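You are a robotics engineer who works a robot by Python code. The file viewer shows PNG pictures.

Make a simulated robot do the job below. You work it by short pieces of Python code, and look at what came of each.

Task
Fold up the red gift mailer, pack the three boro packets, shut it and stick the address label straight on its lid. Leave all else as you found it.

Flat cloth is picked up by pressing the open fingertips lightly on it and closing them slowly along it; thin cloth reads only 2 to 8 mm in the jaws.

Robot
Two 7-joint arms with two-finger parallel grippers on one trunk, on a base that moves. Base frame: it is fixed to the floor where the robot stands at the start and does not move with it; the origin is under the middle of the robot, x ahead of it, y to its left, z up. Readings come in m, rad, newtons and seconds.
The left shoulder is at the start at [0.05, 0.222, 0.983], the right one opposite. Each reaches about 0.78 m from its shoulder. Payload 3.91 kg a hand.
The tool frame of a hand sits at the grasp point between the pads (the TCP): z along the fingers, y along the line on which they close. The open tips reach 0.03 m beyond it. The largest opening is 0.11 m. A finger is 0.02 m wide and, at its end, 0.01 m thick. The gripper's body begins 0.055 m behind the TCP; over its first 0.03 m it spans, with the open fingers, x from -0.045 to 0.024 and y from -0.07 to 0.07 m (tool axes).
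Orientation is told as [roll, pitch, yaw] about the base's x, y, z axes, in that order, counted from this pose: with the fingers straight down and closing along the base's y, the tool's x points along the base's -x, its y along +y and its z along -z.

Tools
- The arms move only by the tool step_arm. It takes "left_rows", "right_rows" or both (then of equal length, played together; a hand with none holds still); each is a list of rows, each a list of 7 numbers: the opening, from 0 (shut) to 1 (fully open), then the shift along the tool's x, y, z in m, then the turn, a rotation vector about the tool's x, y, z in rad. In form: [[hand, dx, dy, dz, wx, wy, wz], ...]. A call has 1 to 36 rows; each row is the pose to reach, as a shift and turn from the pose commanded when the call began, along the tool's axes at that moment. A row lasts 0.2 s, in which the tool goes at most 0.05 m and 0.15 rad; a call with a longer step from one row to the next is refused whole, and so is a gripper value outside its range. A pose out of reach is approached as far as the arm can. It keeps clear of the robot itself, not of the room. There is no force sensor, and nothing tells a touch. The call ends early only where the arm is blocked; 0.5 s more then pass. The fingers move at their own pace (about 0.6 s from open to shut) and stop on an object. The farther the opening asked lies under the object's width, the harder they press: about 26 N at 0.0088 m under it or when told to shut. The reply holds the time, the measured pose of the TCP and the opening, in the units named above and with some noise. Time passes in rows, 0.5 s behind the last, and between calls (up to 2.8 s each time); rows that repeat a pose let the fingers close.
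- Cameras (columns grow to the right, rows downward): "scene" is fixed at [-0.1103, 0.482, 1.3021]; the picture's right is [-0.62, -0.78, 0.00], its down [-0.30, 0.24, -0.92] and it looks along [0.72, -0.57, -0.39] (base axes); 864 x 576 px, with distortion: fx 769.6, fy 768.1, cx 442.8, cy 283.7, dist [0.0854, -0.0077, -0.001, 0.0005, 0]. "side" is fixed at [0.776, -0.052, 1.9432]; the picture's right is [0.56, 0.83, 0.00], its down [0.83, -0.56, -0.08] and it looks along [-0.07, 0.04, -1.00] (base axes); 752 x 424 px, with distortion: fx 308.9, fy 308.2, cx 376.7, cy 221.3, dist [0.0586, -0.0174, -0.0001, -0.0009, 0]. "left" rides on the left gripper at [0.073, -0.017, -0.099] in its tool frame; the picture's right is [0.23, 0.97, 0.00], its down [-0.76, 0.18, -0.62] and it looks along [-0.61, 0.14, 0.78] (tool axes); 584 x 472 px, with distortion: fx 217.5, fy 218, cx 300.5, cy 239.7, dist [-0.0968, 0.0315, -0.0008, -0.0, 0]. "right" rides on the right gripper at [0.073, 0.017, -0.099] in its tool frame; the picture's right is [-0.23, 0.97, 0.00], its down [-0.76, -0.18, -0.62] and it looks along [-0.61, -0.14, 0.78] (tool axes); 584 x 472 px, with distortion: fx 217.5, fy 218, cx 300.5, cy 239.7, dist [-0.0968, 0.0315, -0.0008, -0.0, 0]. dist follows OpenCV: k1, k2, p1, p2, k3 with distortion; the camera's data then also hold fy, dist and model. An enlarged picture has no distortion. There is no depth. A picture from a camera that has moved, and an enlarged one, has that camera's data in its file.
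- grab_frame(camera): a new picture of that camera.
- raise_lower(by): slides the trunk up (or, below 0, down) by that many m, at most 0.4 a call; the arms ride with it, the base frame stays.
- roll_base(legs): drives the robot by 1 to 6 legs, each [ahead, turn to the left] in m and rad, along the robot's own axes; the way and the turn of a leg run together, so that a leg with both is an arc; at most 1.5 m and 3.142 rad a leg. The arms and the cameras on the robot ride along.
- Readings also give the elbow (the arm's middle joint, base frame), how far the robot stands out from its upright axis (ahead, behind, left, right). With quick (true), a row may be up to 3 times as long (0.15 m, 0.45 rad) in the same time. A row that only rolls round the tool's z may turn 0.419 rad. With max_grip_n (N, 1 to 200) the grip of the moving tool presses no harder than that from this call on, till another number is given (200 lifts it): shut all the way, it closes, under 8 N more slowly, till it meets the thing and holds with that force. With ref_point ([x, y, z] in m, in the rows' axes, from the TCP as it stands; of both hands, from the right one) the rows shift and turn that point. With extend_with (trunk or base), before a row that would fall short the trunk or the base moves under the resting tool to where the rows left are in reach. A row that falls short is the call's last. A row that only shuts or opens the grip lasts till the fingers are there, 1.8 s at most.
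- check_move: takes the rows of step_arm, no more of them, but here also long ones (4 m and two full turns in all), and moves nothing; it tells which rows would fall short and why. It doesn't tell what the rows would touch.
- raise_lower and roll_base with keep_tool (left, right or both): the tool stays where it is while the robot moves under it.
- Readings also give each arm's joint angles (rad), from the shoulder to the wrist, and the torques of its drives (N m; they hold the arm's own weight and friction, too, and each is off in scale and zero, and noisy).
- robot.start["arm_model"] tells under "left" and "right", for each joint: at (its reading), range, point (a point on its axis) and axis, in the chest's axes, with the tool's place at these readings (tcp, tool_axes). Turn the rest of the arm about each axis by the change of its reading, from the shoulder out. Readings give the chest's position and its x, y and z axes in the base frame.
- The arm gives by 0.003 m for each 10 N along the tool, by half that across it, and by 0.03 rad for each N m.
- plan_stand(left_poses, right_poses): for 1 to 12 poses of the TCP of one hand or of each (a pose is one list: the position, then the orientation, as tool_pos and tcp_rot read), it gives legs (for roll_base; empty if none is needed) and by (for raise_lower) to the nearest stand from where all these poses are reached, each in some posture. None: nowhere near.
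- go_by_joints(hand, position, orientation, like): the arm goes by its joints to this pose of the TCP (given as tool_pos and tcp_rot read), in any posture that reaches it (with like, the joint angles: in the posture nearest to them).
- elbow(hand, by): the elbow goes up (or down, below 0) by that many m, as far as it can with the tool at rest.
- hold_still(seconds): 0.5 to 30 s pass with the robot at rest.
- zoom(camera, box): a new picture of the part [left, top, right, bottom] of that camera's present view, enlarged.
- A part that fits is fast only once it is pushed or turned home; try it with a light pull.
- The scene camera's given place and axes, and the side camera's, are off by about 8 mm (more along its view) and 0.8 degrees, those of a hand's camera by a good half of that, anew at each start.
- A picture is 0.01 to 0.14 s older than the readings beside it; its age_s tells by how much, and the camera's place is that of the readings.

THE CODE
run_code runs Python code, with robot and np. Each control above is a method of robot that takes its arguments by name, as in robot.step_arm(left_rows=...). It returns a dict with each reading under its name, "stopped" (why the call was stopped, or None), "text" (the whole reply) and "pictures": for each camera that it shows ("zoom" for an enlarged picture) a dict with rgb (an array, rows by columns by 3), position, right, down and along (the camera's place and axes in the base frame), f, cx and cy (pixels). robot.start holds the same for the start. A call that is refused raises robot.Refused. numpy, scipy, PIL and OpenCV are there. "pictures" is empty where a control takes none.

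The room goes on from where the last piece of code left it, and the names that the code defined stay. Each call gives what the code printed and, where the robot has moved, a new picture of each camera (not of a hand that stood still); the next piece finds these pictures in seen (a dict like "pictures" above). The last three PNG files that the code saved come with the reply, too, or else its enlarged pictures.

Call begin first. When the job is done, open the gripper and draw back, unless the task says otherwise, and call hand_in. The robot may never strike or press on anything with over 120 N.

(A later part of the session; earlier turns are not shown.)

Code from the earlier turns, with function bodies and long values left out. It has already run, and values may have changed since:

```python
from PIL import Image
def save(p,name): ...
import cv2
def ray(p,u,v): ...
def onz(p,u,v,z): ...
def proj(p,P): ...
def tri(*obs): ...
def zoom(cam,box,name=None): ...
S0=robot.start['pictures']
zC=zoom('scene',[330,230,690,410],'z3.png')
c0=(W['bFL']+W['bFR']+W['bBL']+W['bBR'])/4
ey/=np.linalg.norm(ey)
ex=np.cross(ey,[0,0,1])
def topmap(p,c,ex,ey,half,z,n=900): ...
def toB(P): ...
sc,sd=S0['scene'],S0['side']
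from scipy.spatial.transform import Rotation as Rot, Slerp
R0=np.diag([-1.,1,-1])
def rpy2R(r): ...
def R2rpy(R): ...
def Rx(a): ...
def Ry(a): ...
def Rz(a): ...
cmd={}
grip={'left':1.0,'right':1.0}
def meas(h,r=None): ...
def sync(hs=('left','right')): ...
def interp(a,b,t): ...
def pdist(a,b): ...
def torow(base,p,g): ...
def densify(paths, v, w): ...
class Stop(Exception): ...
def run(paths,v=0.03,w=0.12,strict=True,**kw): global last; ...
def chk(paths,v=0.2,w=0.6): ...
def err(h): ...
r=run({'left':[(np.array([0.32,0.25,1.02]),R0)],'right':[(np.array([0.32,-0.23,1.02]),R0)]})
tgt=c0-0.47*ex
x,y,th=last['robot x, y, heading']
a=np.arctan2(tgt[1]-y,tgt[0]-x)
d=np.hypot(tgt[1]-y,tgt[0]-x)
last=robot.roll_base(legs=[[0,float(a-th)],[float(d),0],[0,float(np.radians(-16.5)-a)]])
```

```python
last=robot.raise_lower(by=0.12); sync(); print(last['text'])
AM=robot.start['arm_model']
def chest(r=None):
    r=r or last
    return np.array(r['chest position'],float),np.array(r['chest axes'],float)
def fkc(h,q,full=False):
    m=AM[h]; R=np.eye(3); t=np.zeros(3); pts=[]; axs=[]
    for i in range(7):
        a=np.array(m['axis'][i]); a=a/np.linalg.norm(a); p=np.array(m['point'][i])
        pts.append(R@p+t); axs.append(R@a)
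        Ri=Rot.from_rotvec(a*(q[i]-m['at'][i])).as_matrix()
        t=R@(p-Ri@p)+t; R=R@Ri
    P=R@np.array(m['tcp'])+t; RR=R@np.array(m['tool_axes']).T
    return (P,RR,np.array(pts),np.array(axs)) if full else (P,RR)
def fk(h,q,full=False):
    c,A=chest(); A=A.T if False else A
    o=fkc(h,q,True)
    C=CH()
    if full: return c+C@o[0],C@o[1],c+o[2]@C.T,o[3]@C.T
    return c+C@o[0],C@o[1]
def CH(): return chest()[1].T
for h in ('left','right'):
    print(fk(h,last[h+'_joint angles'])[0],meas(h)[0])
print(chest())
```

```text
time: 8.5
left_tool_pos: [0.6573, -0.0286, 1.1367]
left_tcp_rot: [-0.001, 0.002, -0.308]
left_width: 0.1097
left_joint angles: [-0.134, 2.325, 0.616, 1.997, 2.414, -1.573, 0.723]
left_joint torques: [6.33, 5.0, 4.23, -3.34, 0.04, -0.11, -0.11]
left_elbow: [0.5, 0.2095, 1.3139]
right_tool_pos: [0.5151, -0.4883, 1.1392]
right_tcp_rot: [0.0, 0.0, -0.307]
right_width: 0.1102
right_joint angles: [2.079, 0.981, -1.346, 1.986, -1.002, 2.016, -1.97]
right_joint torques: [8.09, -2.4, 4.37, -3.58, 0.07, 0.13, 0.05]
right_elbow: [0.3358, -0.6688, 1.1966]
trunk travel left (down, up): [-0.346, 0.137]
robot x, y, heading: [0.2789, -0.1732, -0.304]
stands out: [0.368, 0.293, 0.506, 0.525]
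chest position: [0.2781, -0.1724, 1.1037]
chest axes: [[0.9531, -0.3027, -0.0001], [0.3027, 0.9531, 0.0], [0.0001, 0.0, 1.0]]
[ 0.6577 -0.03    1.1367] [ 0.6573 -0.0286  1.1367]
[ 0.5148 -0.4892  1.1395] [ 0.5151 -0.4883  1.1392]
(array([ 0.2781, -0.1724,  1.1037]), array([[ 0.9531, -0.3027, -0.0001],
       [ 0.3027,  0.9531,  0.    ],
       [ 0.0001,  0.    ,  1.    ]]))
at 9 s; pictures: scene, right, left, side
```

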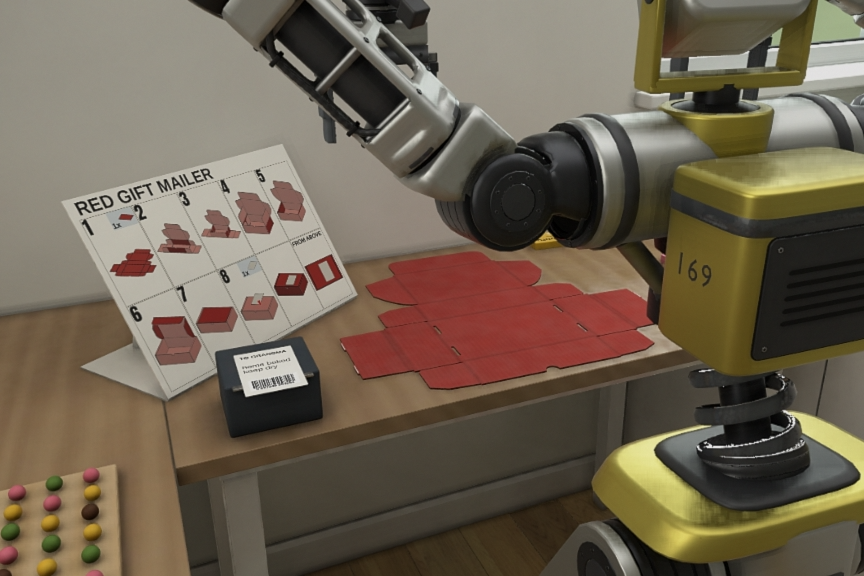

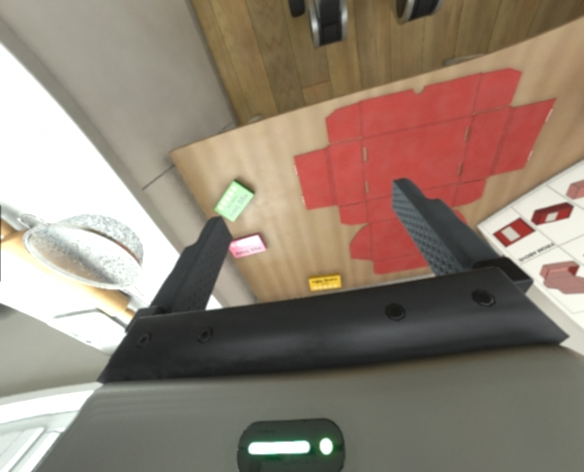

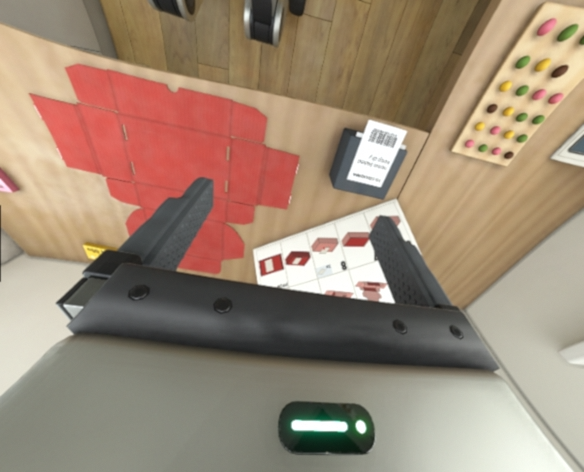

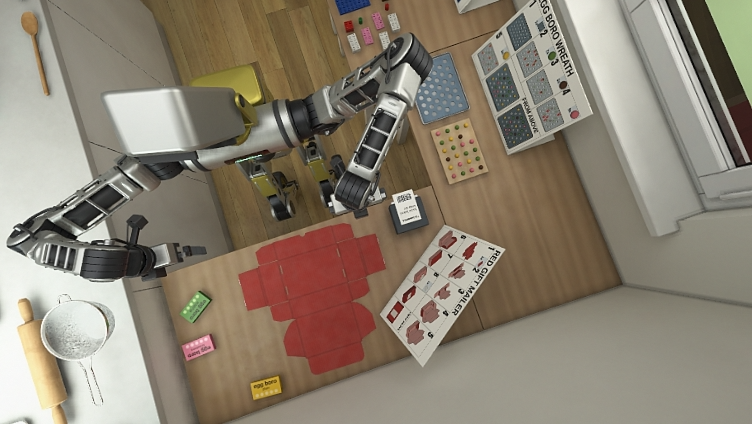

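```python
class Frame:
    def __init__(s,o,yaw): s.o=np.array(o,float); s.yaw=yaw; s.R=Rz(yaw)
    def P(s,x,y=None,z=None):
        v=np.array(x if y is None else [x,y,z],float); return s.o+ (v/1000)@s.R.T
    def inv(s,P): return (np.array(P)-s.o)@s.R*1000
    def pose(s,p,R,g=None): return (s.P(p),s.R@R,g)
B=Frame([c0[0],c0[1],0.74],-17.55)
def where(h,F=None):
    F=F or B; p,R=meas(h); return F.inv(p).round(1),np.degrees(R2rpy(F.R.T@R)).round(1),last[h+'_width']
views={'left':[],'right':[]}
def grab(cam):
    global last
    r=robot.grab_frame(camera=cam); p=r['pictures'][cam]
    return p
poses_r=[([-60,-130,200],R0),([0,-80,150],Rz(40)@R0),([40,-100,230],Ry(20)@Rz(10)@R0),([0,-170,170],Rz(80)@R0)]
poses_l=[([-90,150,200],R0),([-60,150,260],Rz(-40)@R0),([-20,140,230],Ry(20)@Rz(-10)@R0),([-30,170,170],Rz(-80)@R0)]
for a,b in zip(poses_r,poses_l):
    print(chk({'right':[B.pose(*a)],'left':[B.pose(*b)]})[:300])
```

```text
every row is in reach
every row is in reach
left hand would fall short: row 2 (row 2: joint 1, 2 at its end (1 is at the shoulder); short by 0.032 m and 0.052 rad; another posture of the arm reaches the last pose; with extend_with the robot looks for a place from which the rows are in reach)
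right hand would fall short: row 3 (row 3: joint 7 at its end (1 is at the shoulder); short by 0.089 m and 0.454 rad; another posture of the arm reaches the last pose; with extend_with the robot looks for a place from which the rows are in reach)
at 9 s; pictures: scene, side
```

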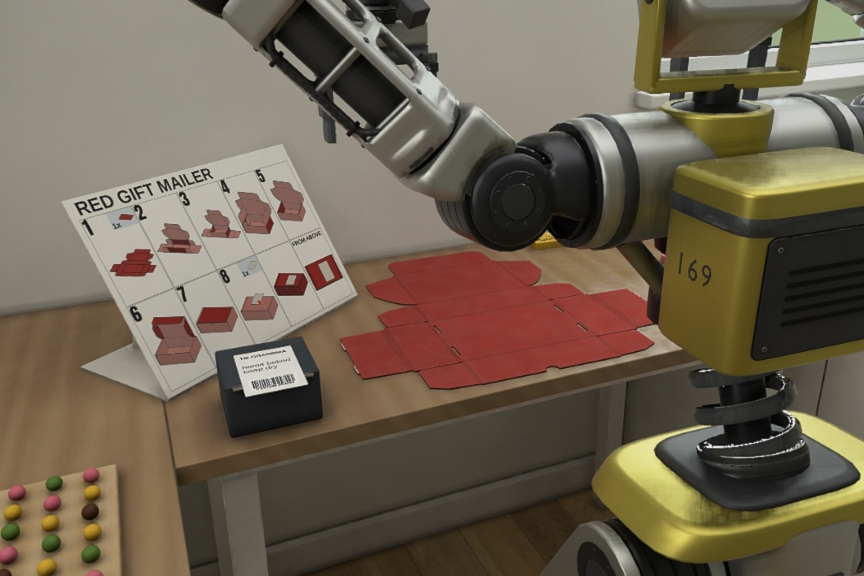

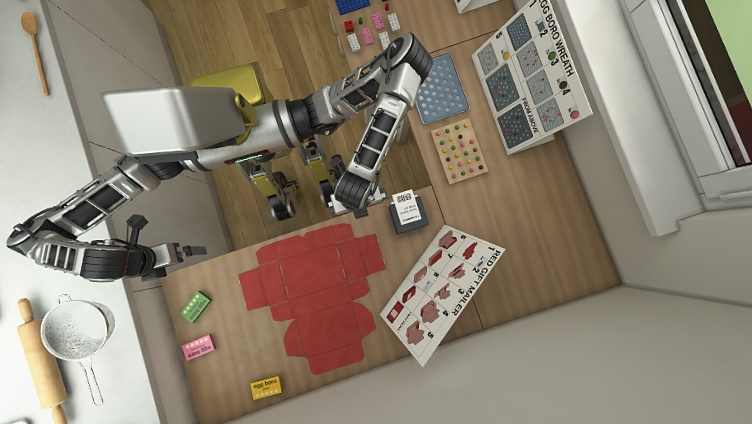

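```python
tiles=[zoom('side',[x,y,x+125,y+70]) for x in (225,275) for y in (212,262,312)]
def rect(ps,F,xr,yr,z,res=0.5):
    xs=np.arange(xr[1],xr[0],-res); ys=np.arange(yr[1],yr[0],-res)
    A,Bq=np.meshgrid(xs,ys,indexing='ij'); P=F.P(np.stack([A,Bq,np.full_like(A,z)],-1).reshape(-1,3))
    out=np.zeros(A.shape+(3,),np.uint8); best=np.zeros(A.shape)
    for p in (ps if isinstance(ps,list) else [ps]):
        uv=proj(p,P).reshape(A.shape+(2,)).astype(np.float32); H,Wd=p['rgb'].shape[:2]
        m=np.minimum(np.minimum(uv[...,0],Wd-1-uv[...,0]),np.minimum(uv[...,1],H-1-uv[...,1]))
        m[((P-np.array(p['position']))@np.array(p['along'])).reshape(A.shape)<=0]=-1
        im=cv2.remap(p['rgb'],uv[...,0],uv[...,1],cv2.INTER_CUBIC); k=m>best; out[k]=im[k]; best[k]=m[k]
    return out
top=rect(tiles,B,(-180,400),(-290,290),2,0.5)
Image.fromarray(top).save('m.png')
g=top.astype(float); e=np.clip((g[...,0]-cv2.GaussianBlur(g[...,0],(0,0),12))*10+160,0,255).astype(np.uint8)
Image.fromarray(e).save('m2.png')
```

```text
at 9 s; pictures: m.png, m2.png
```

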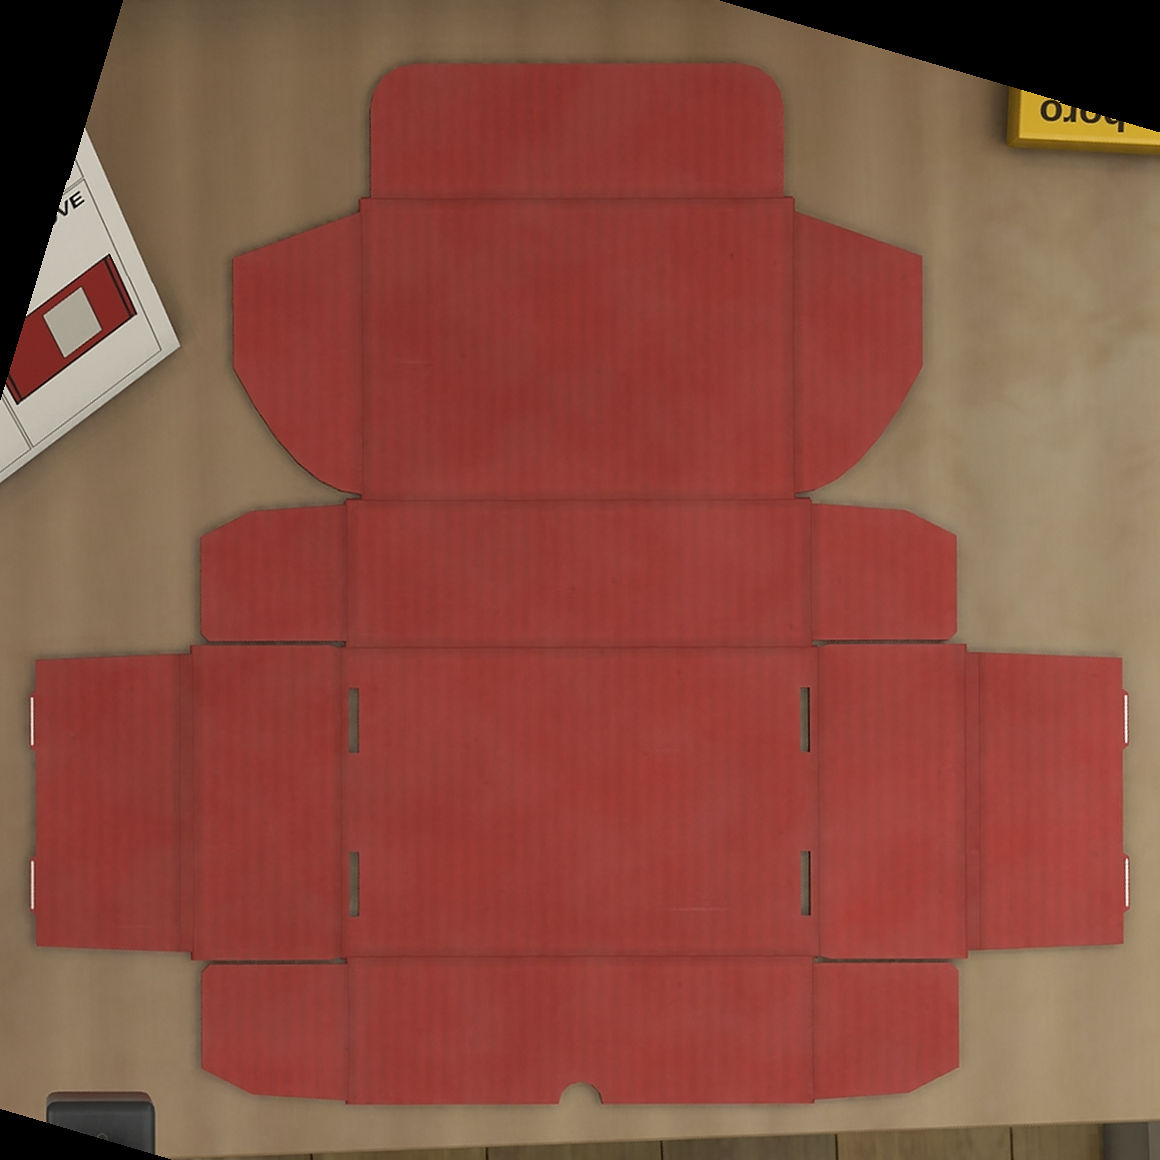

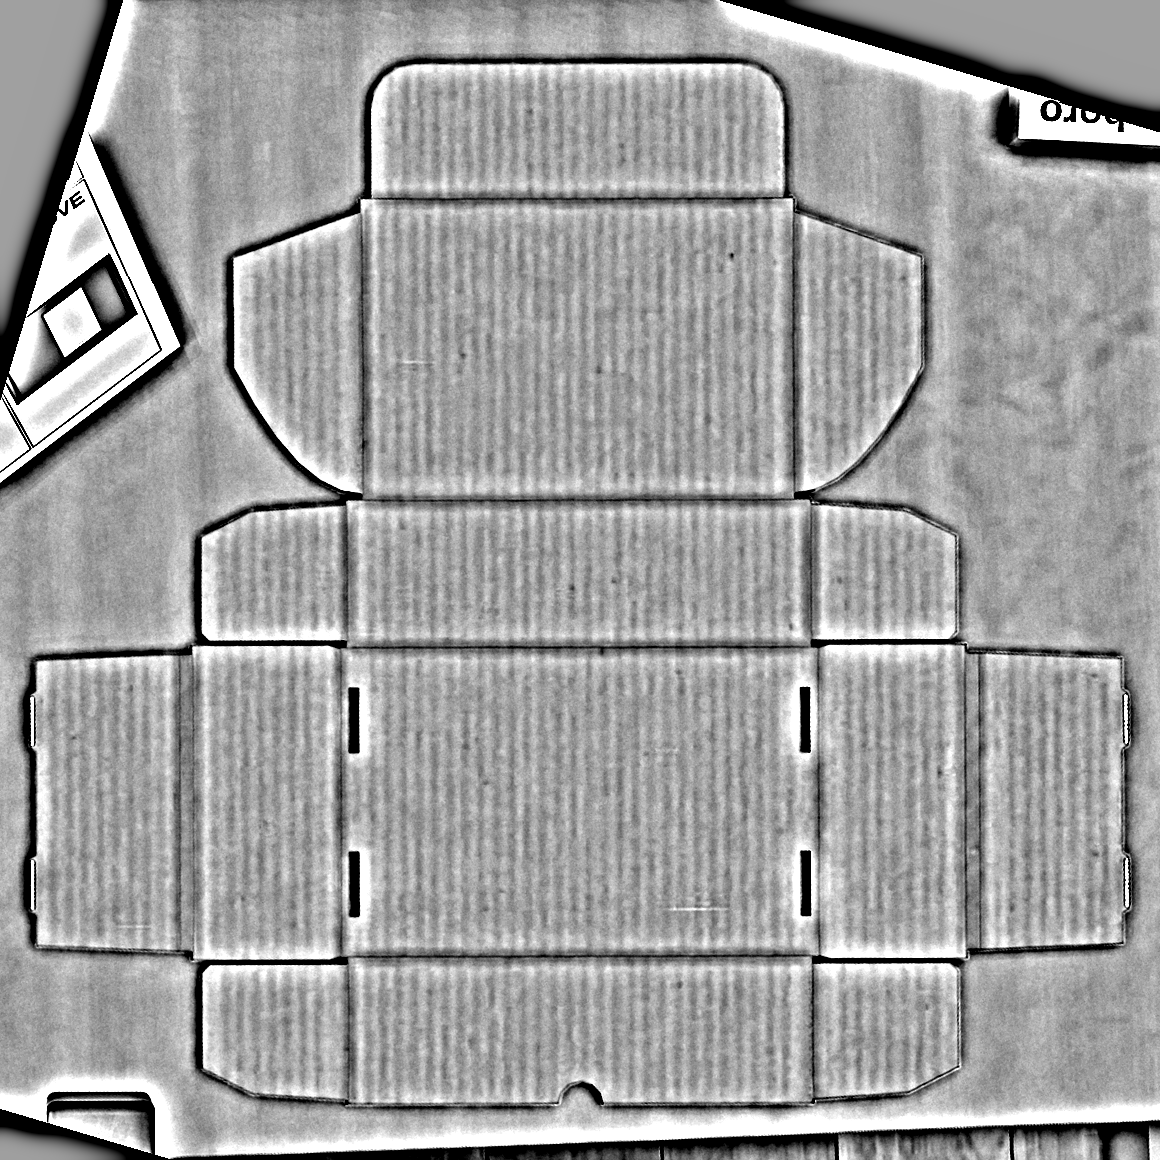

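```python
def ik(h,P,R,q0,iters=100,wn=0.0,qn=None):
    q=np.array(q0,float); lim=np.array(AM[h]['range'])
    for it in range(iters):
        p,Rr,pts,axs=fk(h,q,True)
        e=np.r_[P-p,Rot.from_matrix(R@Rr.T).as_rotvec()*0.3]
        if np.linalg.norm(e)<2e-4 and it>0: return q,True
        J=np.r_[np.cross(axs,p-pts).T,axs.T*0.3]
        fr=np.ones(7,bool)
        for _ in range(3):
            Jf=J*fr; dq=Jf.T@np.linalg.solve(Jf@Jf.T+1e-4*np.eye(6),e)
            bad=((q+dq<lim[:,0]+0.02)&(dq<0))|((q+dq>lim[:,1]-0.02)&(dq>0))
            if not (bad&fr).any(): break
            fr&=~bad
        s=np.abs(dq).max()
        if s>0.3: dq*=0.3/s
        q=np.clip(q+dq,lim[:,0]+0.02,lim[:,1]-0.02)
    return q,False
def margin(h,q):
    lim=np.array(AM[h]['range']); return np.minimum(q-lim[:,0],lim[:,1]-q)
def sols(h,pose,n=30,seed=0):
    rg=np.random.default_rng(seed); lim=np.array(AM[h]['range']); out=[]
    for i in range(n):
        q,ok=ik(h,pose[0],pose[1],rg.uniform(lim[:,0]*0.8+lim[:,1]*0.2,lim[:,0]*0.2+lim[:,1]*0.8),60)
        if ok: out.append(q)
    out.sort(key=lambda q:-margin(h,q).min()); return out
for h,p in (('right',[0,-80,100]),('left',[0,80,100])):
    for q in sols(h,B.pose(p,R0))[:8]: print(h,q.round(2),margin(h,q).min().round(2),B.inv(fk(h,q,True)[2][3]).round(0))
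def hview(h):
    p=zoom(h,[90,0,494,326]); p['tool']=meas(h); views[h].append(p); return p
run({'right':[B.pose(*poses_r[0])],'left':[B.pose(*poses_l[0])]}); print(where('left'),where('right'))
hview('left');hview('right')
run({'right':[B.pose(*poses_r[1])],'left':[B.pose(*poses_l[1])]}); print(where('left'),where('right'))
save(hview('left'),'z1.png');save(hview('right'),'z2.png')
print(last['text'])
```

```text
right [ 1.45  0.44 -1.64  1.57 -1.68  1.45 -2.  ] 0.56 [-136. -332.  328.]
right [ 1.39  0.44 -1.57  1.57  1.41 -1.5   1.14] 0.51 [-139. -332.  314.]
right [ 1.33  0.43 -1.48  1.57 -1.79  1.56 -2.02] 0.45 [-142. -331.  299.]
right [ 1.05  0.36 -1.09  1.57  1.07 -1.82  1.03] 0.19 [-161. -312.  229.]
left [ 1.45  0.45 -1.64  1.58 -1.69  1.45 -2.  ] 0.56 [-137.  332.  328.]
left [ 1.33  0.45 -1.48  1.58 -1.79  1.56 -2.02] 0.45 [-142.  331.  298.]
left [ 1.04  0.37 -1.08  1.58  1.07 -1.82  1.02] 0.19 [-161.  311.  229.]
(array([-88.8, 147.9, 200.2]), array([-0.1,  0. , -0.1]), 0.1097) (array([ -59.5, -129.2,  200.1]), array([-0. ,  0.1,  0. ]), 0.1102)
(array([-59.1, 147.9, 260.2]), array([  0. ,  -0.1, -40.1]), 0.1097) (array([ -1.6, -81.4, 149.7]), array([ 0.1, -0.1, 40.2]), 0.1102)
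time: 12.4
left_tool_pos: [0.707, -0.1513, 1.0002]
left_tcp_rot: [0.0, -0.002, -1.006]
left_width: 0.1097
left_joint angles: [-0.871, 2.506, 1.007, 1.918, 2.065, -1.309, 0.36]
left_joint torques: [10.92, 1.38, 5.03, -1.74, -0.14, 0.09, 0.01]
left_elbow: [0.6312, 0.117, 1.2566]
right_tool_pos: [0.6927, -0.3873, 0.8897]
right_tcp_rot: [0.001, -0.002, 0.396]
right_width: 0.1102
right_joint angles: [1.628, 0.447, -1.728, 1.604, -1.522, 1.436, -2.693]
right_joint torques: [12.38, -0.16, 5.8, -0.25, -0.12, 0.0, 0.03]
right_elbow: [0.4871, -0.587, 1.1178]
left joints allow a turn about the tool's z of: [3.316, -2.618]
right joints allow a turn about the tool's z of: [5.76, -0.175]
trunk travel left (down, up): [-0.346, 0.137]
robot x, y, heading: [0.2789, -0.1732, -0.304]
stands out: [0.516, 0.293, 0.455, 0.397]
chest position: [0.2778, -0.1703, 1.1038]
chest axes: [[0.9531, -0.3027, 0.0001], [0.3027, 0.9531, 0.0], [-0.0001, 0.0001, 1.0]]
at 12 s; pictures: scene, right, left, side, z1.png, z2.png
```

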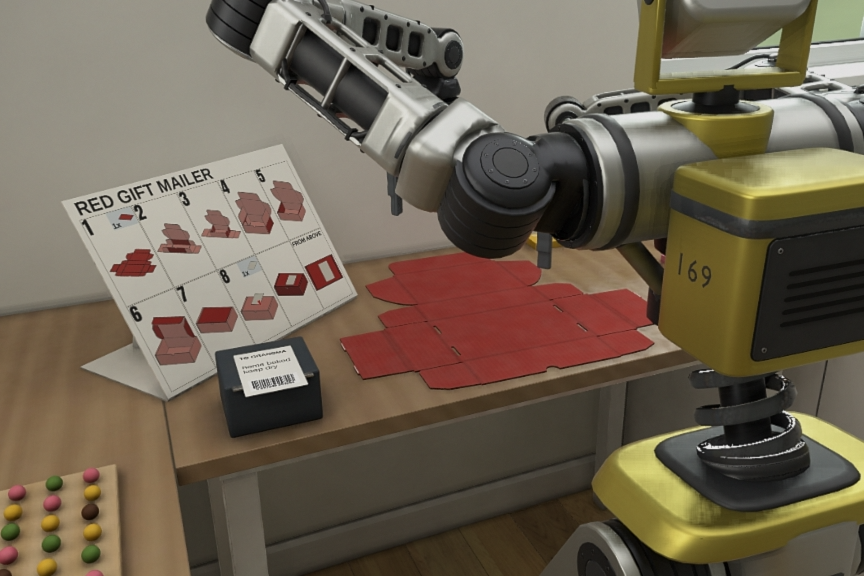

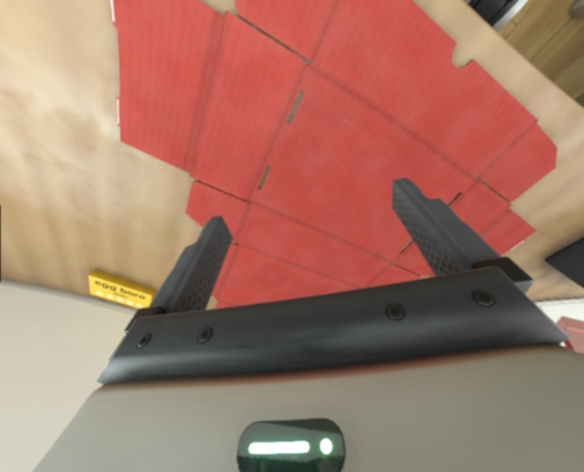

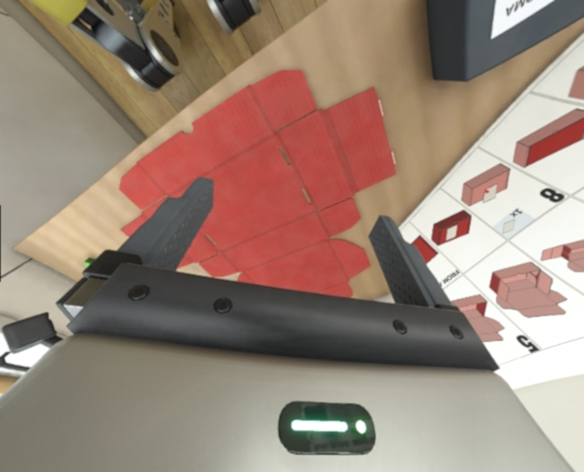

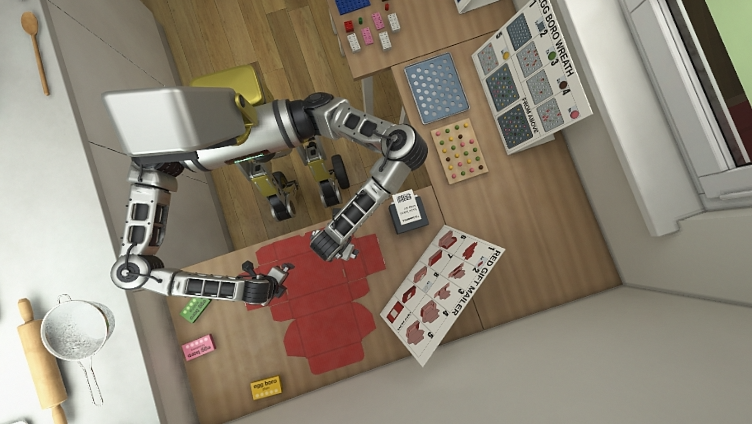

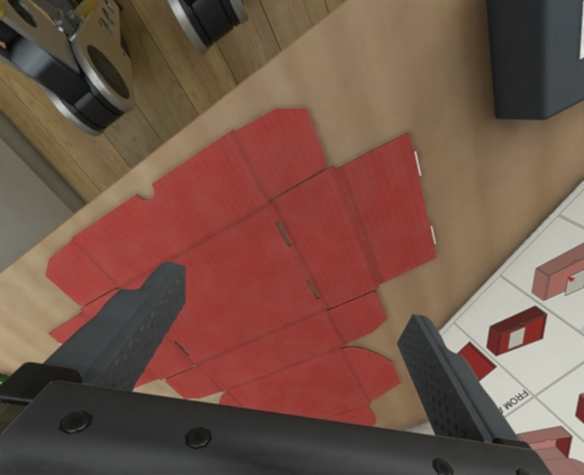

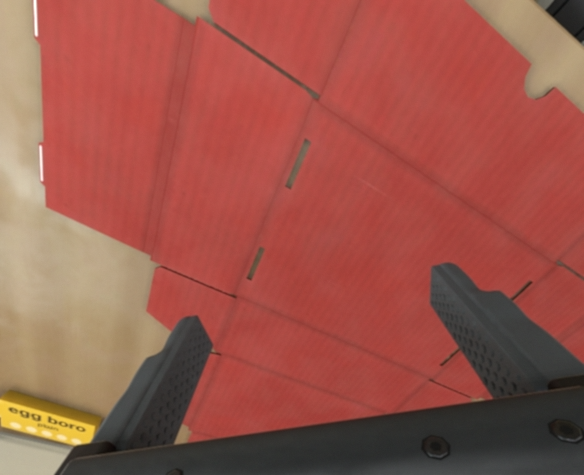

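```python
def avgmeas(n=8):
    global last
    acc={'left':[],'right':[]}; tq={'left':[],'right':[]}
    for i in range(n):
        r=robot.zoom(camera='side',box=[300,200,310,206])
        for h in acc:
            if h+'_tool_pos' in r: acc[h].append(meas(h,r)); tq[h].append(r[h+'_joint torques'])
    return acc,tq
r=robot.grab_frame(camera='side'); print(r.keys())
r=robot.zoom(camera='side',box=[300,200,400,260]); print(r.keys())
run({'right':[B.pose([-120,-190,280],R0)],'left':[B.pose([-140,170,300],R0)]})
def gj(h,pose,like):
    global last
    last=robot.go_by_joints(hand=h,position=[float(x) for x in pose[0]],orientation=[float(x) for x in R2rpy(pose[1])],like=[float(x) for x in like])
    if last['stopped']: print('STOPPED',last['stopped']); sync([h])
    else: cmd[h]=(pose[0],pose[1])
QG=[1.39,0.44,-1.57,1.57,1.41,-1.5,1.14]
gj('right',B.pose([-100,-170,260],R0),QG); print(last['text'])
```

```text
dict_keys(['stopped', 'text', 'taken', 'pictures'])
dict_keys(['stopped', 'text', '7.00 times; it has an f, cx and cy of its own', 'pictures'])
time: 19.7
left_tool_pos: [0.6384, -0.1061, 1.0403]
left_tcp_rot: [0.003, -0.006, -0.309]
left_width: 0.1097
left_joint angles: [-0.592, 2.365, 0.955, 2.185, 2.19, -1.353, 1.122]
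left_joint torques: [7.93, 2.53, 4.55, -2.51, -0.04, 0.07, -0.03]
left_elbow: [0.5827, 0.1712, 1.2822]
right_tool_pos: [0.5726, -0.4407, 0.9996]
right_tcp_rot: [-0.001, -0.002, -0.304]
right_width: 0.1102
right_joint angles: [1.705, 0.846, -1.407, 2.091, 1.778, -1.754, 1.267]
right_joint torques: [9.51, -0.96, 4.95, -1.71, 0.01, 0.03, -0.03]
right_elbow: [0.3943, -0.6612, 1.1337]
trunk travel left (down, up): [-0.346, 0.137]
robot x, y, heading: [0.2789, -0.1732, -0.304]
stands out: [0.407, 0.293, 0.49, 0.495]
chest position: [0.2777, -0.1715, 1.1016]
chest axes: [[0.9531, -0.3027, 0.0], [0.3027, 0.9531, 0.0], [0.0, 0.0, 1.0]]
at 20 s; pictures: scene, right, left, side, 043_zoom.png
```

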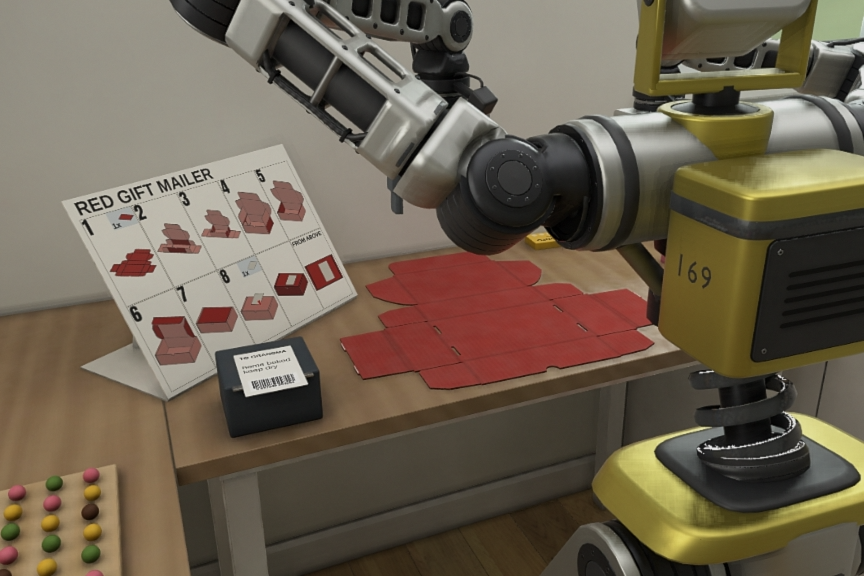

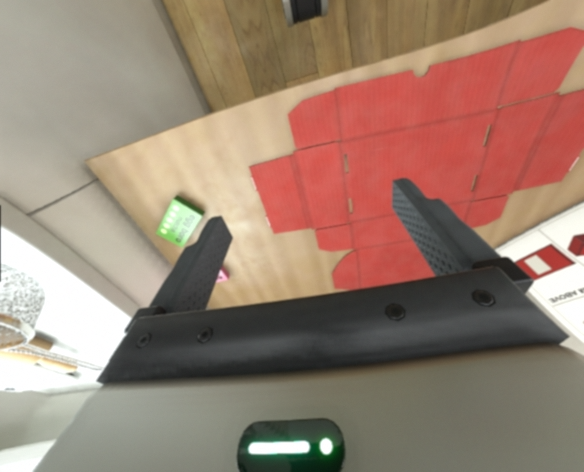

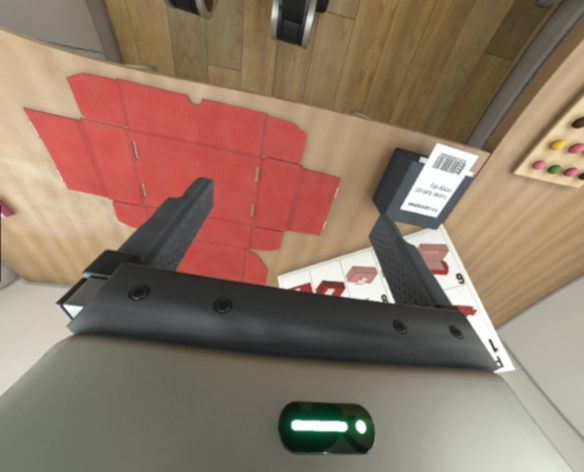

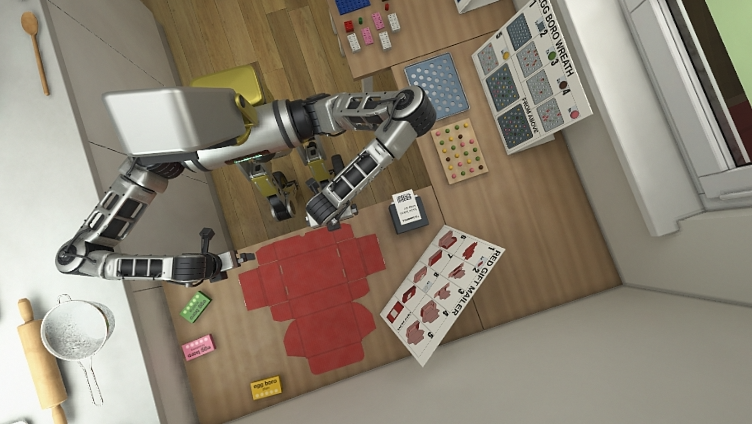

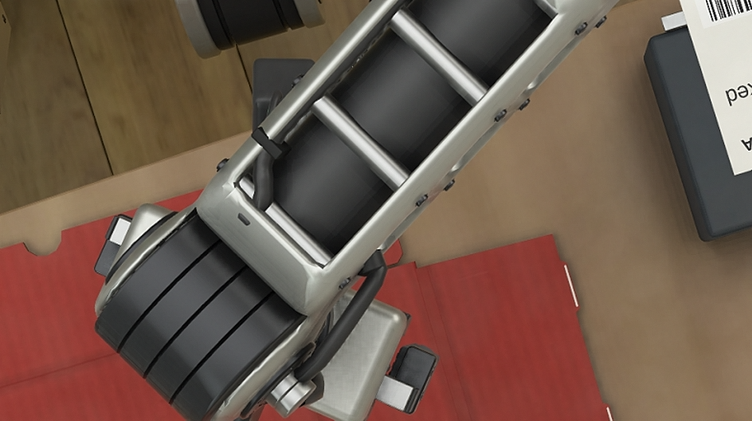

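```python
import time
gj('left',B.pose([-100,170,280],R0),QG); print(last['left_joint angles'])
def avg(n=6):
    global last
    acc={'left':[],'right':[]}; tq={'left':[],'right':[]}
    for i in range(n):
        last=robot.hold_still(seconds=0.5)
        for h in acc: acc[h].append(meas(h)); tq[h].append(last[h+'_joint torques'])
    out={}
    for h in acc:
        P=np.array([a[0] for a in acc[h]]); out[h]=(P.mean(0),Rot.from_matrix([a[1] for a in acc[h]]).mean().as_matrix(),np.mean(tq[h],0),P.std(0),np.std(tq[h],0))
    return out
t0=time.time(); a=avg(10); print(time.time()-t0)
for h in a: print(h,(a[h][0]-cmd[h][0])*1000,a[h][3]*1000,a[h][4],Rot.from_matrix(a[h][1]@cmd[h][1].T).as_rotvec())
```

```text
[1.703, 0.838, -1.33, 2.066, 1.815, -1.822, 1.271]
6.766214370727539
left [ 0.8869 -0.4006 -0.6   ] [0.     0.0447 0.    ] [0.145  0.2072 0.0947 0.0762 0.0108 0.013  0.0184] [-0.     -0.0001  0.0011]
right [-0.4902 -0.6162 -0.1   ] [0.   0.03 0.  ] [0.0806 0.146  0.1536 0.1121 0.0276 0.0264 0.0189] [-0.0016 -0.0016  0.0043]
at 30 s; pictures: scene, left, side
```

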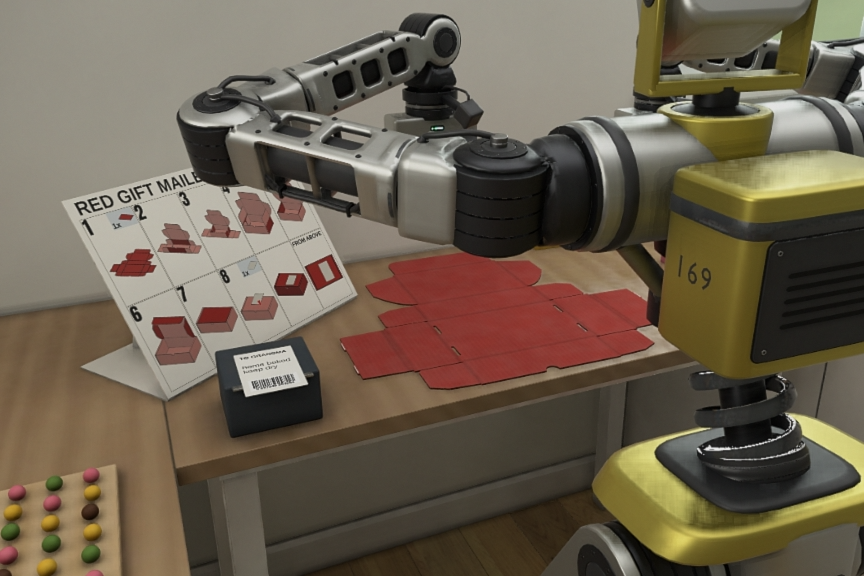

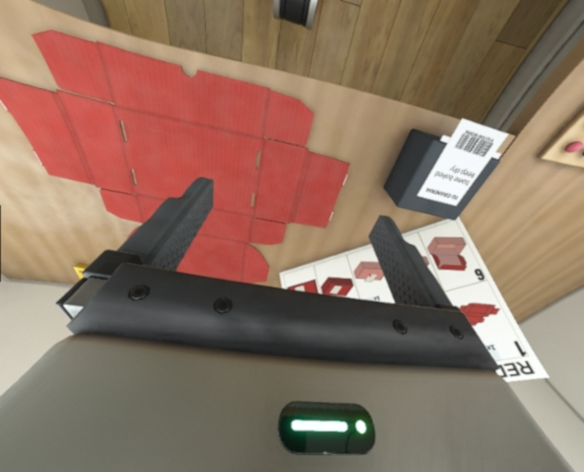

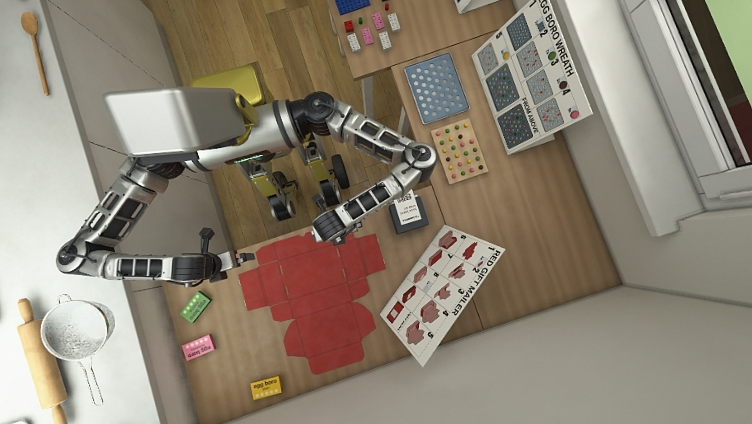

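```python
hview('left');hview('right')
seq=[(([-20,-170,130],Rz(80)@R0),([-20,170,150],Rz(-80)@R0)),
     (([60,-110,200],Rz(20)@Ry(20)@R0),([40,120,220],Rz(-20)@Ry(20)@R0)),
     (([0,-110,90],Rz(0)@Ry(10)@R0),([-20,110,100],Rz(0)@Ry(10)@R0)),
     (([-30,-200,150],Rz(-35)@R0),([-60,160,150],Rz(35)@R0))]
for a,b in seq:
    path={'right':[B.pose(*a)],'left':[B.pose(*b)]}
    t=chk(path)
    if 'every row' not in t: print(t); continue
    run(path); print(err('left')[0],err('right')[0]); hview('left');hview('right')
save(views['left'][-2],'z1.png');save(views['right'][-2],'z2.png')
```

```text
[ 0.1106 -2.6776 -2.7   ] [-0.6665  1.2968  1.5   ]
[-2.1198 -0.4126 -1.1   ] [-0.2351  2.5126  0.7   ]
[-1.1971  0.2297  0.5   ] [0.3721 2.6203 0.5   ]
[-1.2359 -1.6046  0.7   ] [-0.3858 -1.4149  1.1   ]
at 38 s; pictures: scene, right, left, side, z1.png, z2.png
```

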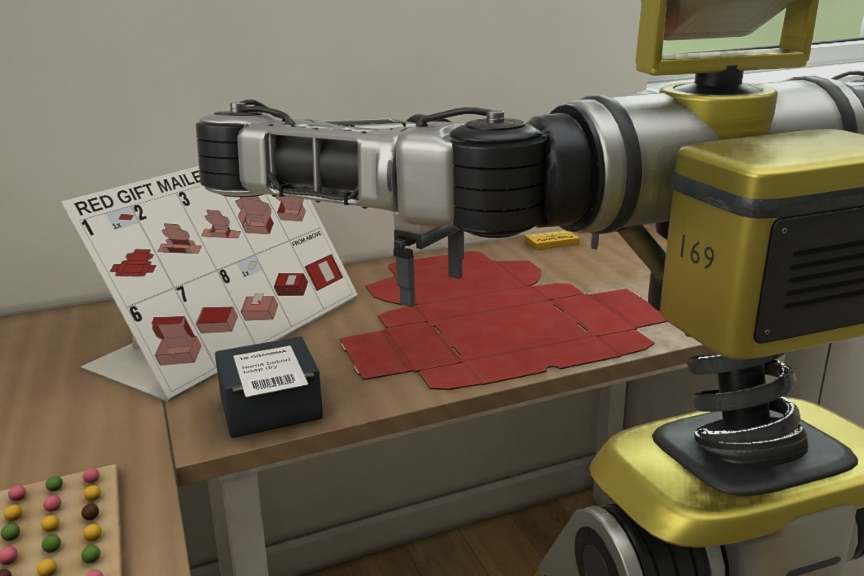

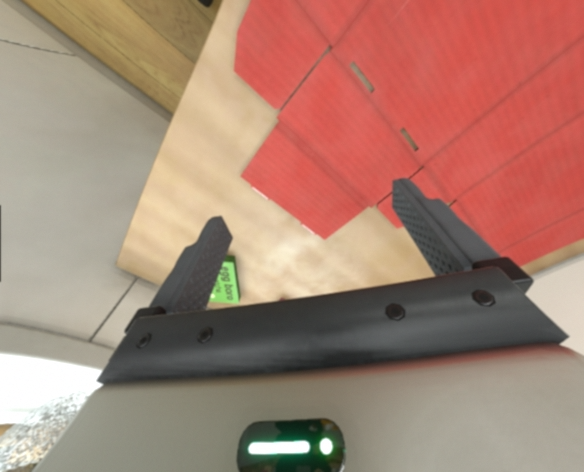

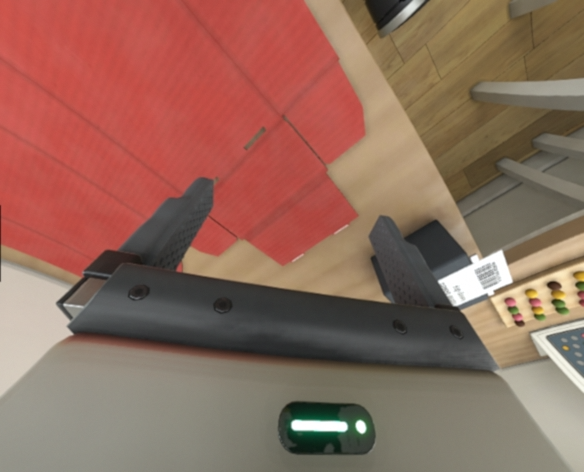

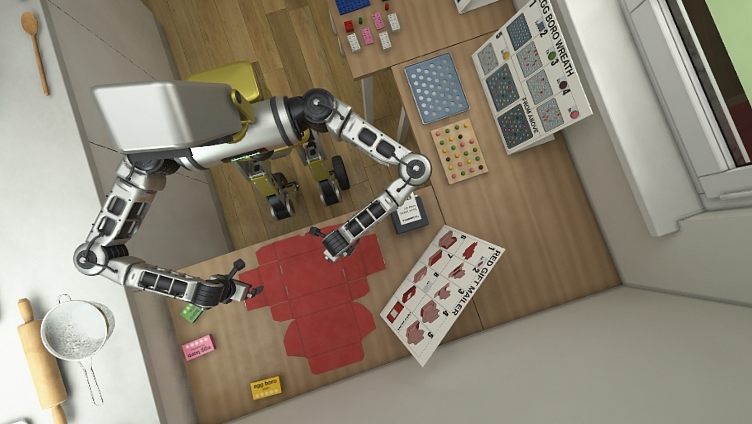

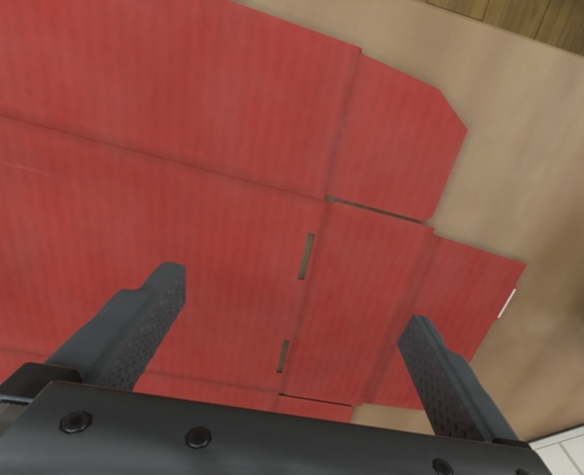

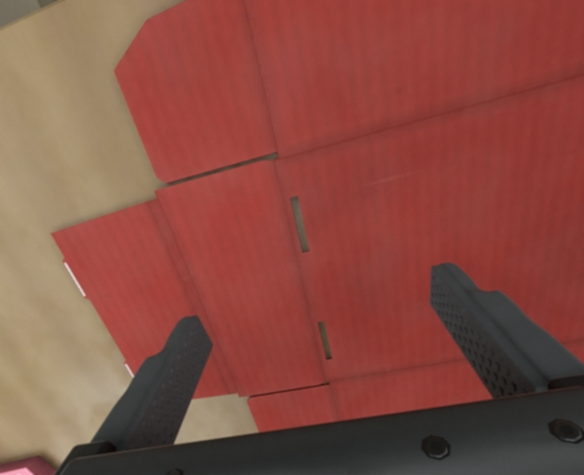

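```python
from scipy.optimize import least_squares
def mir(pl,sx=1,sy=-1): return [(sx*x,sy*y) for x,y in pl]
earB=[(80.7,116.4),(80.7,185),(84,189),(133.5,189),(145.8,162.5),(149,116.4)]
PAN={'base':[(-77.25,-119),(-77.25,119),(77.25,119),(77.25,-119)],
 'front':[(-77.25,-116.4),(-77.25,116.4),(-151,116.4),(-151,11),(-144,9),(-140.5,0),(-144,-9),(-151,-11),(-151,-116.4)],
 'back':[(77.25,-116.4),(77.25,116.4),(151.5,116.4),(151.5,-116.4)],
 'lid':[(151.5,-107.8),(151.5,107.8),(301.7,107.8),(301.7,-107.8)],
 'tuck':[(301.7,-103),(301.7,103),(349,103),(357,101.5),(363,97),(367.5,91),(369,83),(369,-83),(367.5,-91),(363,-97),(357,-101.5),(349,-103)]}
half={'earB':earB,'earF':mir(earB,-1,1),
 'side':[(-76.5,119),(-78.2,125),(-78.2,193.3),(78.2,193.3),(78.2,125),(76.5,119)],
 'top':[(-74.5,193.3),(-74.3,200),(74.3,200),(74.5,193.3)],
 'inner':[(-74.3,200),(-71.3,271.7),(-56,271.7),(-53,274.7),(-29,274.7),(-26,271.7),(26,271.7),(29,274.7),(53,274.7),(56,271.7),(71.3,271.7),(74.3,200)],
 'flap':[(154.5,107.8),(155.5,117),(160.5,128),(169,139),(180,149.5),(197,162),(217,172.2),(272.3,172.2),(295,107.8)]}
for k,v in half.items(): PAN[k+'L']=v; PAN[k+'R']=mir(v)
SLOTS=[[(sx*25,sy*110.5),(sx*57,sy*110.5),(sx*57,sy*115.3),(sx*25,sy*115.3)] for sx in(1,-1) for sy in (1,-1)]
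res=0.2; M=np.zeros((3000,3000),np.uint8)
def px(pl): return np.round((np.array(pl)[:,::-1]+[300,200])/res*16).astype(np.int32)
for v in PAN.values(): cv2.fillPoly(M,[px(v)],1,shift=4)
for v in SLOTS: cv2.fillPoly(M,[px(v)],0,shift=4)
from scipy import ndimage as ndi
SD=(ndi.distance_transform_edt(M==0)-ndi.distance_transform_edt(M==1))*res
def sdist(xy): return ndi.map_coordinates(SD,[(xy[:,0]+200)/res,(xy[:,1]+300)/res],order=1,mode='nearest')
def redness(rgb):
    g=rgb.astype(float)+1; return (g[...,0]-g[...,1])/(g[...,0]+g[...,1])
def edgepts(p,n=500):
    rgb=p['rgb']; rd=cv2.GaussianBlur(redness(rgb),(0,0),0.6); g=rgb.astype(float)
    up=cv2.resize(rd,None,fx=3,fy=3,interpolation=cv2.INTER_LINEAR)
    m=(up>0.27).astype(np.uint8)
    cs,_=cv2.findContours(m,cv2.RETR_LIST,cv2.CHAIN_APPROX_NONE)
    pts=np.concatenate([c[:,0] for c in cs if len(c)>60]).astype(float); pts=(pts+0.5)/3-0.5
    grey=((g[...,0]-g[...,2])<12).astype(np.uint8); grey=cv2.dilate(grey,np.ones((9,9)))
    H,Wd=rd.shape; k=(pts[:,0]>3)&(pts[:,1]>3)&(pts[:,0]<Wd-4)&(pts[:,1]<H-4); pts=pts[k]
    pts=pts[grey[pts[:,1].round().astype(int),pts[:,0].round().astype(int)]==0]
    return pts[np.linspace(0,len(pts)-1,min(n,len(pts))).astype(int)]
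def camR(p): return np.c_[p['right'],p['down'],p['along']]
scz=[z1 for z1 in []]
obs=[(h,p) for h in views for p in views[h]]+[('side',p) for p in tiles]+[('scene',zC)]
E=[]
for c,p in obs:
    e=edgepts(p,300 if c!='scene' else 900); d=np.c_[(e[:,0]-p['cx'])/p['f'],(e[:,1]-p['cy'])/p['f'],np.ones(len(e))]
    o=np.array(p['position']); dw=d@camR(p).T; P=o+dw*((0.742-o[2])/dw[:,2])[:,None]
    k=np.abs(sdist(B.inv(P)))<15; E.append(d[k])
cams=['left','right','side','scene']
def corr(p,x):
    R=camR(p); return np.array(p['position'])+R@x[:3],R@Rot.from_rotvec(x[3:6]).as_matrix()
nh=sum(len(v) for v in views.values())
def resid(x,show=False):
    F=Frame([x[0],x[1],x[2]],x[3]); out=[]
    for i,((c,p),d) in enumerate(zip(obs,E)):
        j=cams.index(c); o,R=corr(p,x[6+6*j:12+6*j])
        if i<nh:
            n=x[30+6*i:36+6*i]; o=o+n[:3]; R=Rot.from_rotvec(n[3:]).as_matrix()@R
        dw=d@R.T; P=o+dw*((x[2]-o[2])/dw[:,2])[:,None]
        r=sdist(F.inv(P)/x[4])-x[5]
        if show: print(c,len(r),np.median(np.abs(r)).round(2))
        r=r/0.7; out.append(np.sign(r)*np.sqrt(np.log1p(r*r))*0.35)
    pri=np.r_[x[6:18]/np.tile([.004]*3+[.008]*3,2),x[18:30]/np.tile([.008,.008,.012]+[.014]*3,2),x[30:]/np.tile([.001]*3+[.002]*3,nh)]
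    return np.concatenate(out+[pri])
x0=np.r_[B.o[0],B.o[1],0.742,B.yaw,1,0,np.zeros(24+6*nh)]
sol=least_squares(resid,x0,x_scale=np.r_[[.001]*3,.1,.002,.2,np.full(24+6*nh,.001)],diff_step=None,max_nfev=60)
x=sol.x; resid(x,True); print(x[:6]); print(x[6:30].reshape(4,6)*1000); print(x[30:].reshape(-1,6).std(0)*1000)
```

```text
left 281 0.27
left 276 0.36
left 254 0.31
left 300 0.28
left 285 0.24
left 300 0.2
left 285 0.2
right 282 0.31
right 300 0.3
right 293 0.33
right 300 0.2
right 274 0.3
right 278 0.31
right 300 0.27
side 300 0.31
side 300 0.39
side 300 0.34
side 300 0.3
side 250 0.35
side 255 0.28
scene 842 0.48
[  0.721   -0.3091   0.7442 -17.7732   0.9917  -0.1109]
[[ 1.515  -0.0807 -1.4352 -0.4408  9.7193  3.5628]
 [-3.1405  1.1641  0.782   5.096   1.2642  1.733 ]
 [ 3.8635  4.7763  8.0147 -0.3178 -2.397   6.9492]
 [-4.1077  1.4205  2.7889  3.4078 -0.0578 12.8368]]
[0.6174 0.3667 0.6023 0.409  0.711  0.88  ]
at 38 s; pictures: none, as the robot has not moved
```

```python
CAL={c:x[6+6*j:12+6*j].copy() for j,c in enumerate(cams)}
SC=x[4]
PAN={k:np.array(v)*SC for k,v in PAN.items()}; SLOTS=[np.array(v)*SC for v in SLOTS]
B=Frame([x[0],x[1],x[2]-0.003],x[3]); B0=Frame(B.o,B.yaw)
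def fix(p,cam):
    if p.get('fixed'): return p
    o,R=corr(p,CAL[cam]); q=dict(p); q.update(position=o,right=R[:,0],down=R[:,1],along=R[:,2],fixed=True); return q
def zoom(cam,box,name=None):
    p=fix(robot.zoom(camera=cam,box=[int(v) for v in box])['pictures']['zoom'],cam)
    if name: save(p,name)
    return p
def grab(cam): return fix(robot.grab_frame(camera=cam)['pictures'][cam],cam)
def tipP(tip,R,g=None,off=(0,0,30),F=None):
    # pose whose tool point 'off' (mm, tool axes) lies at tip (mm, box frame)
    F=F or B
    return F.pose(np.array(tip,float)-R@np.array(off,float),R,g)
def force(h,tq0,r=None):
    r=r or last; q=r[h+'_joint angles']; p,R,pts,axs=fk(h,q,True); tip=p+R[:,2]*0.03
    J=np.cross(axs,tip-pts); w=np.array([.1,.1,.15,.15,1,1,1])
    return B.R.T@np.linalg.lstsq(J*w[:,None],-(np.array(r[h+'_joint torques'])-tq0)*w,rcond=None)[0]
RL=Rz(-90)@R0; RR=Rz(90)@R0
run({'right':[B.pose([-60,-200,150],Rz(45)@R0)],'left':[tipP([20,55,60],RL,0.6)]})
run({'left':[tipP([20,55,12],RL)]},v=0.015)
tq0=np.array(last['left_joint torques'])
for z in [9,7,6,5,4,3,2,1,0]:
    run({'left':[tipP([20,55,z],RL)]}); print(z,(where('left')[0][2]-30).round(1),(np.array(last['left_joint torques'])-tq0).round(2),force('left',tq0).round(1))
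```

```text
9 10.7 [-0.07 -0.2  -0.13 -0.66  0.07 -0.04 -0.03] [ 0.3 -0.1  0.2]
7 6.8 [-0.01  0.47  0.05 -0.21  0.04 -0.04 -0.05] [ 0.2 -0.1 -0.2]
6 7.6 [-0.27 -0.1  -0.05 -0.37  0.03 -0.01 -0.04] [0.1 0.  0.4]
5 5.1 [-0.19  0.76  0.01  0.17  0.01  0.01 -0.01] [0.  0.  0.2]
4 4.3 [-0.18 -0.06 -0.04 -0.47  0.03 -0.02 -0.04] [ 0.1 -0.   0.3]
3 3.6 [-0.07 -0.08 -0.07 -0.42  0.02 -0.02 -0.06] [ 0.1 -0.1  0.2]
2 1.6 [-0.26 -0.21 -0.05 -0.49  0.03 -0.02 -0.04] [ 0.1 -0.   0.4]
1 1.4 [-0.92  0.47 -0.28  0.28  0.13  0.03  0.  ] [0.5 0.4 1.5]
0 1.4 [-2.31 -0.28 -0.88 -0.68  0.    0.16 -0.05] [-0.4  0.6  5. ]
at 48 s; pictures: scene, right, left, side
```

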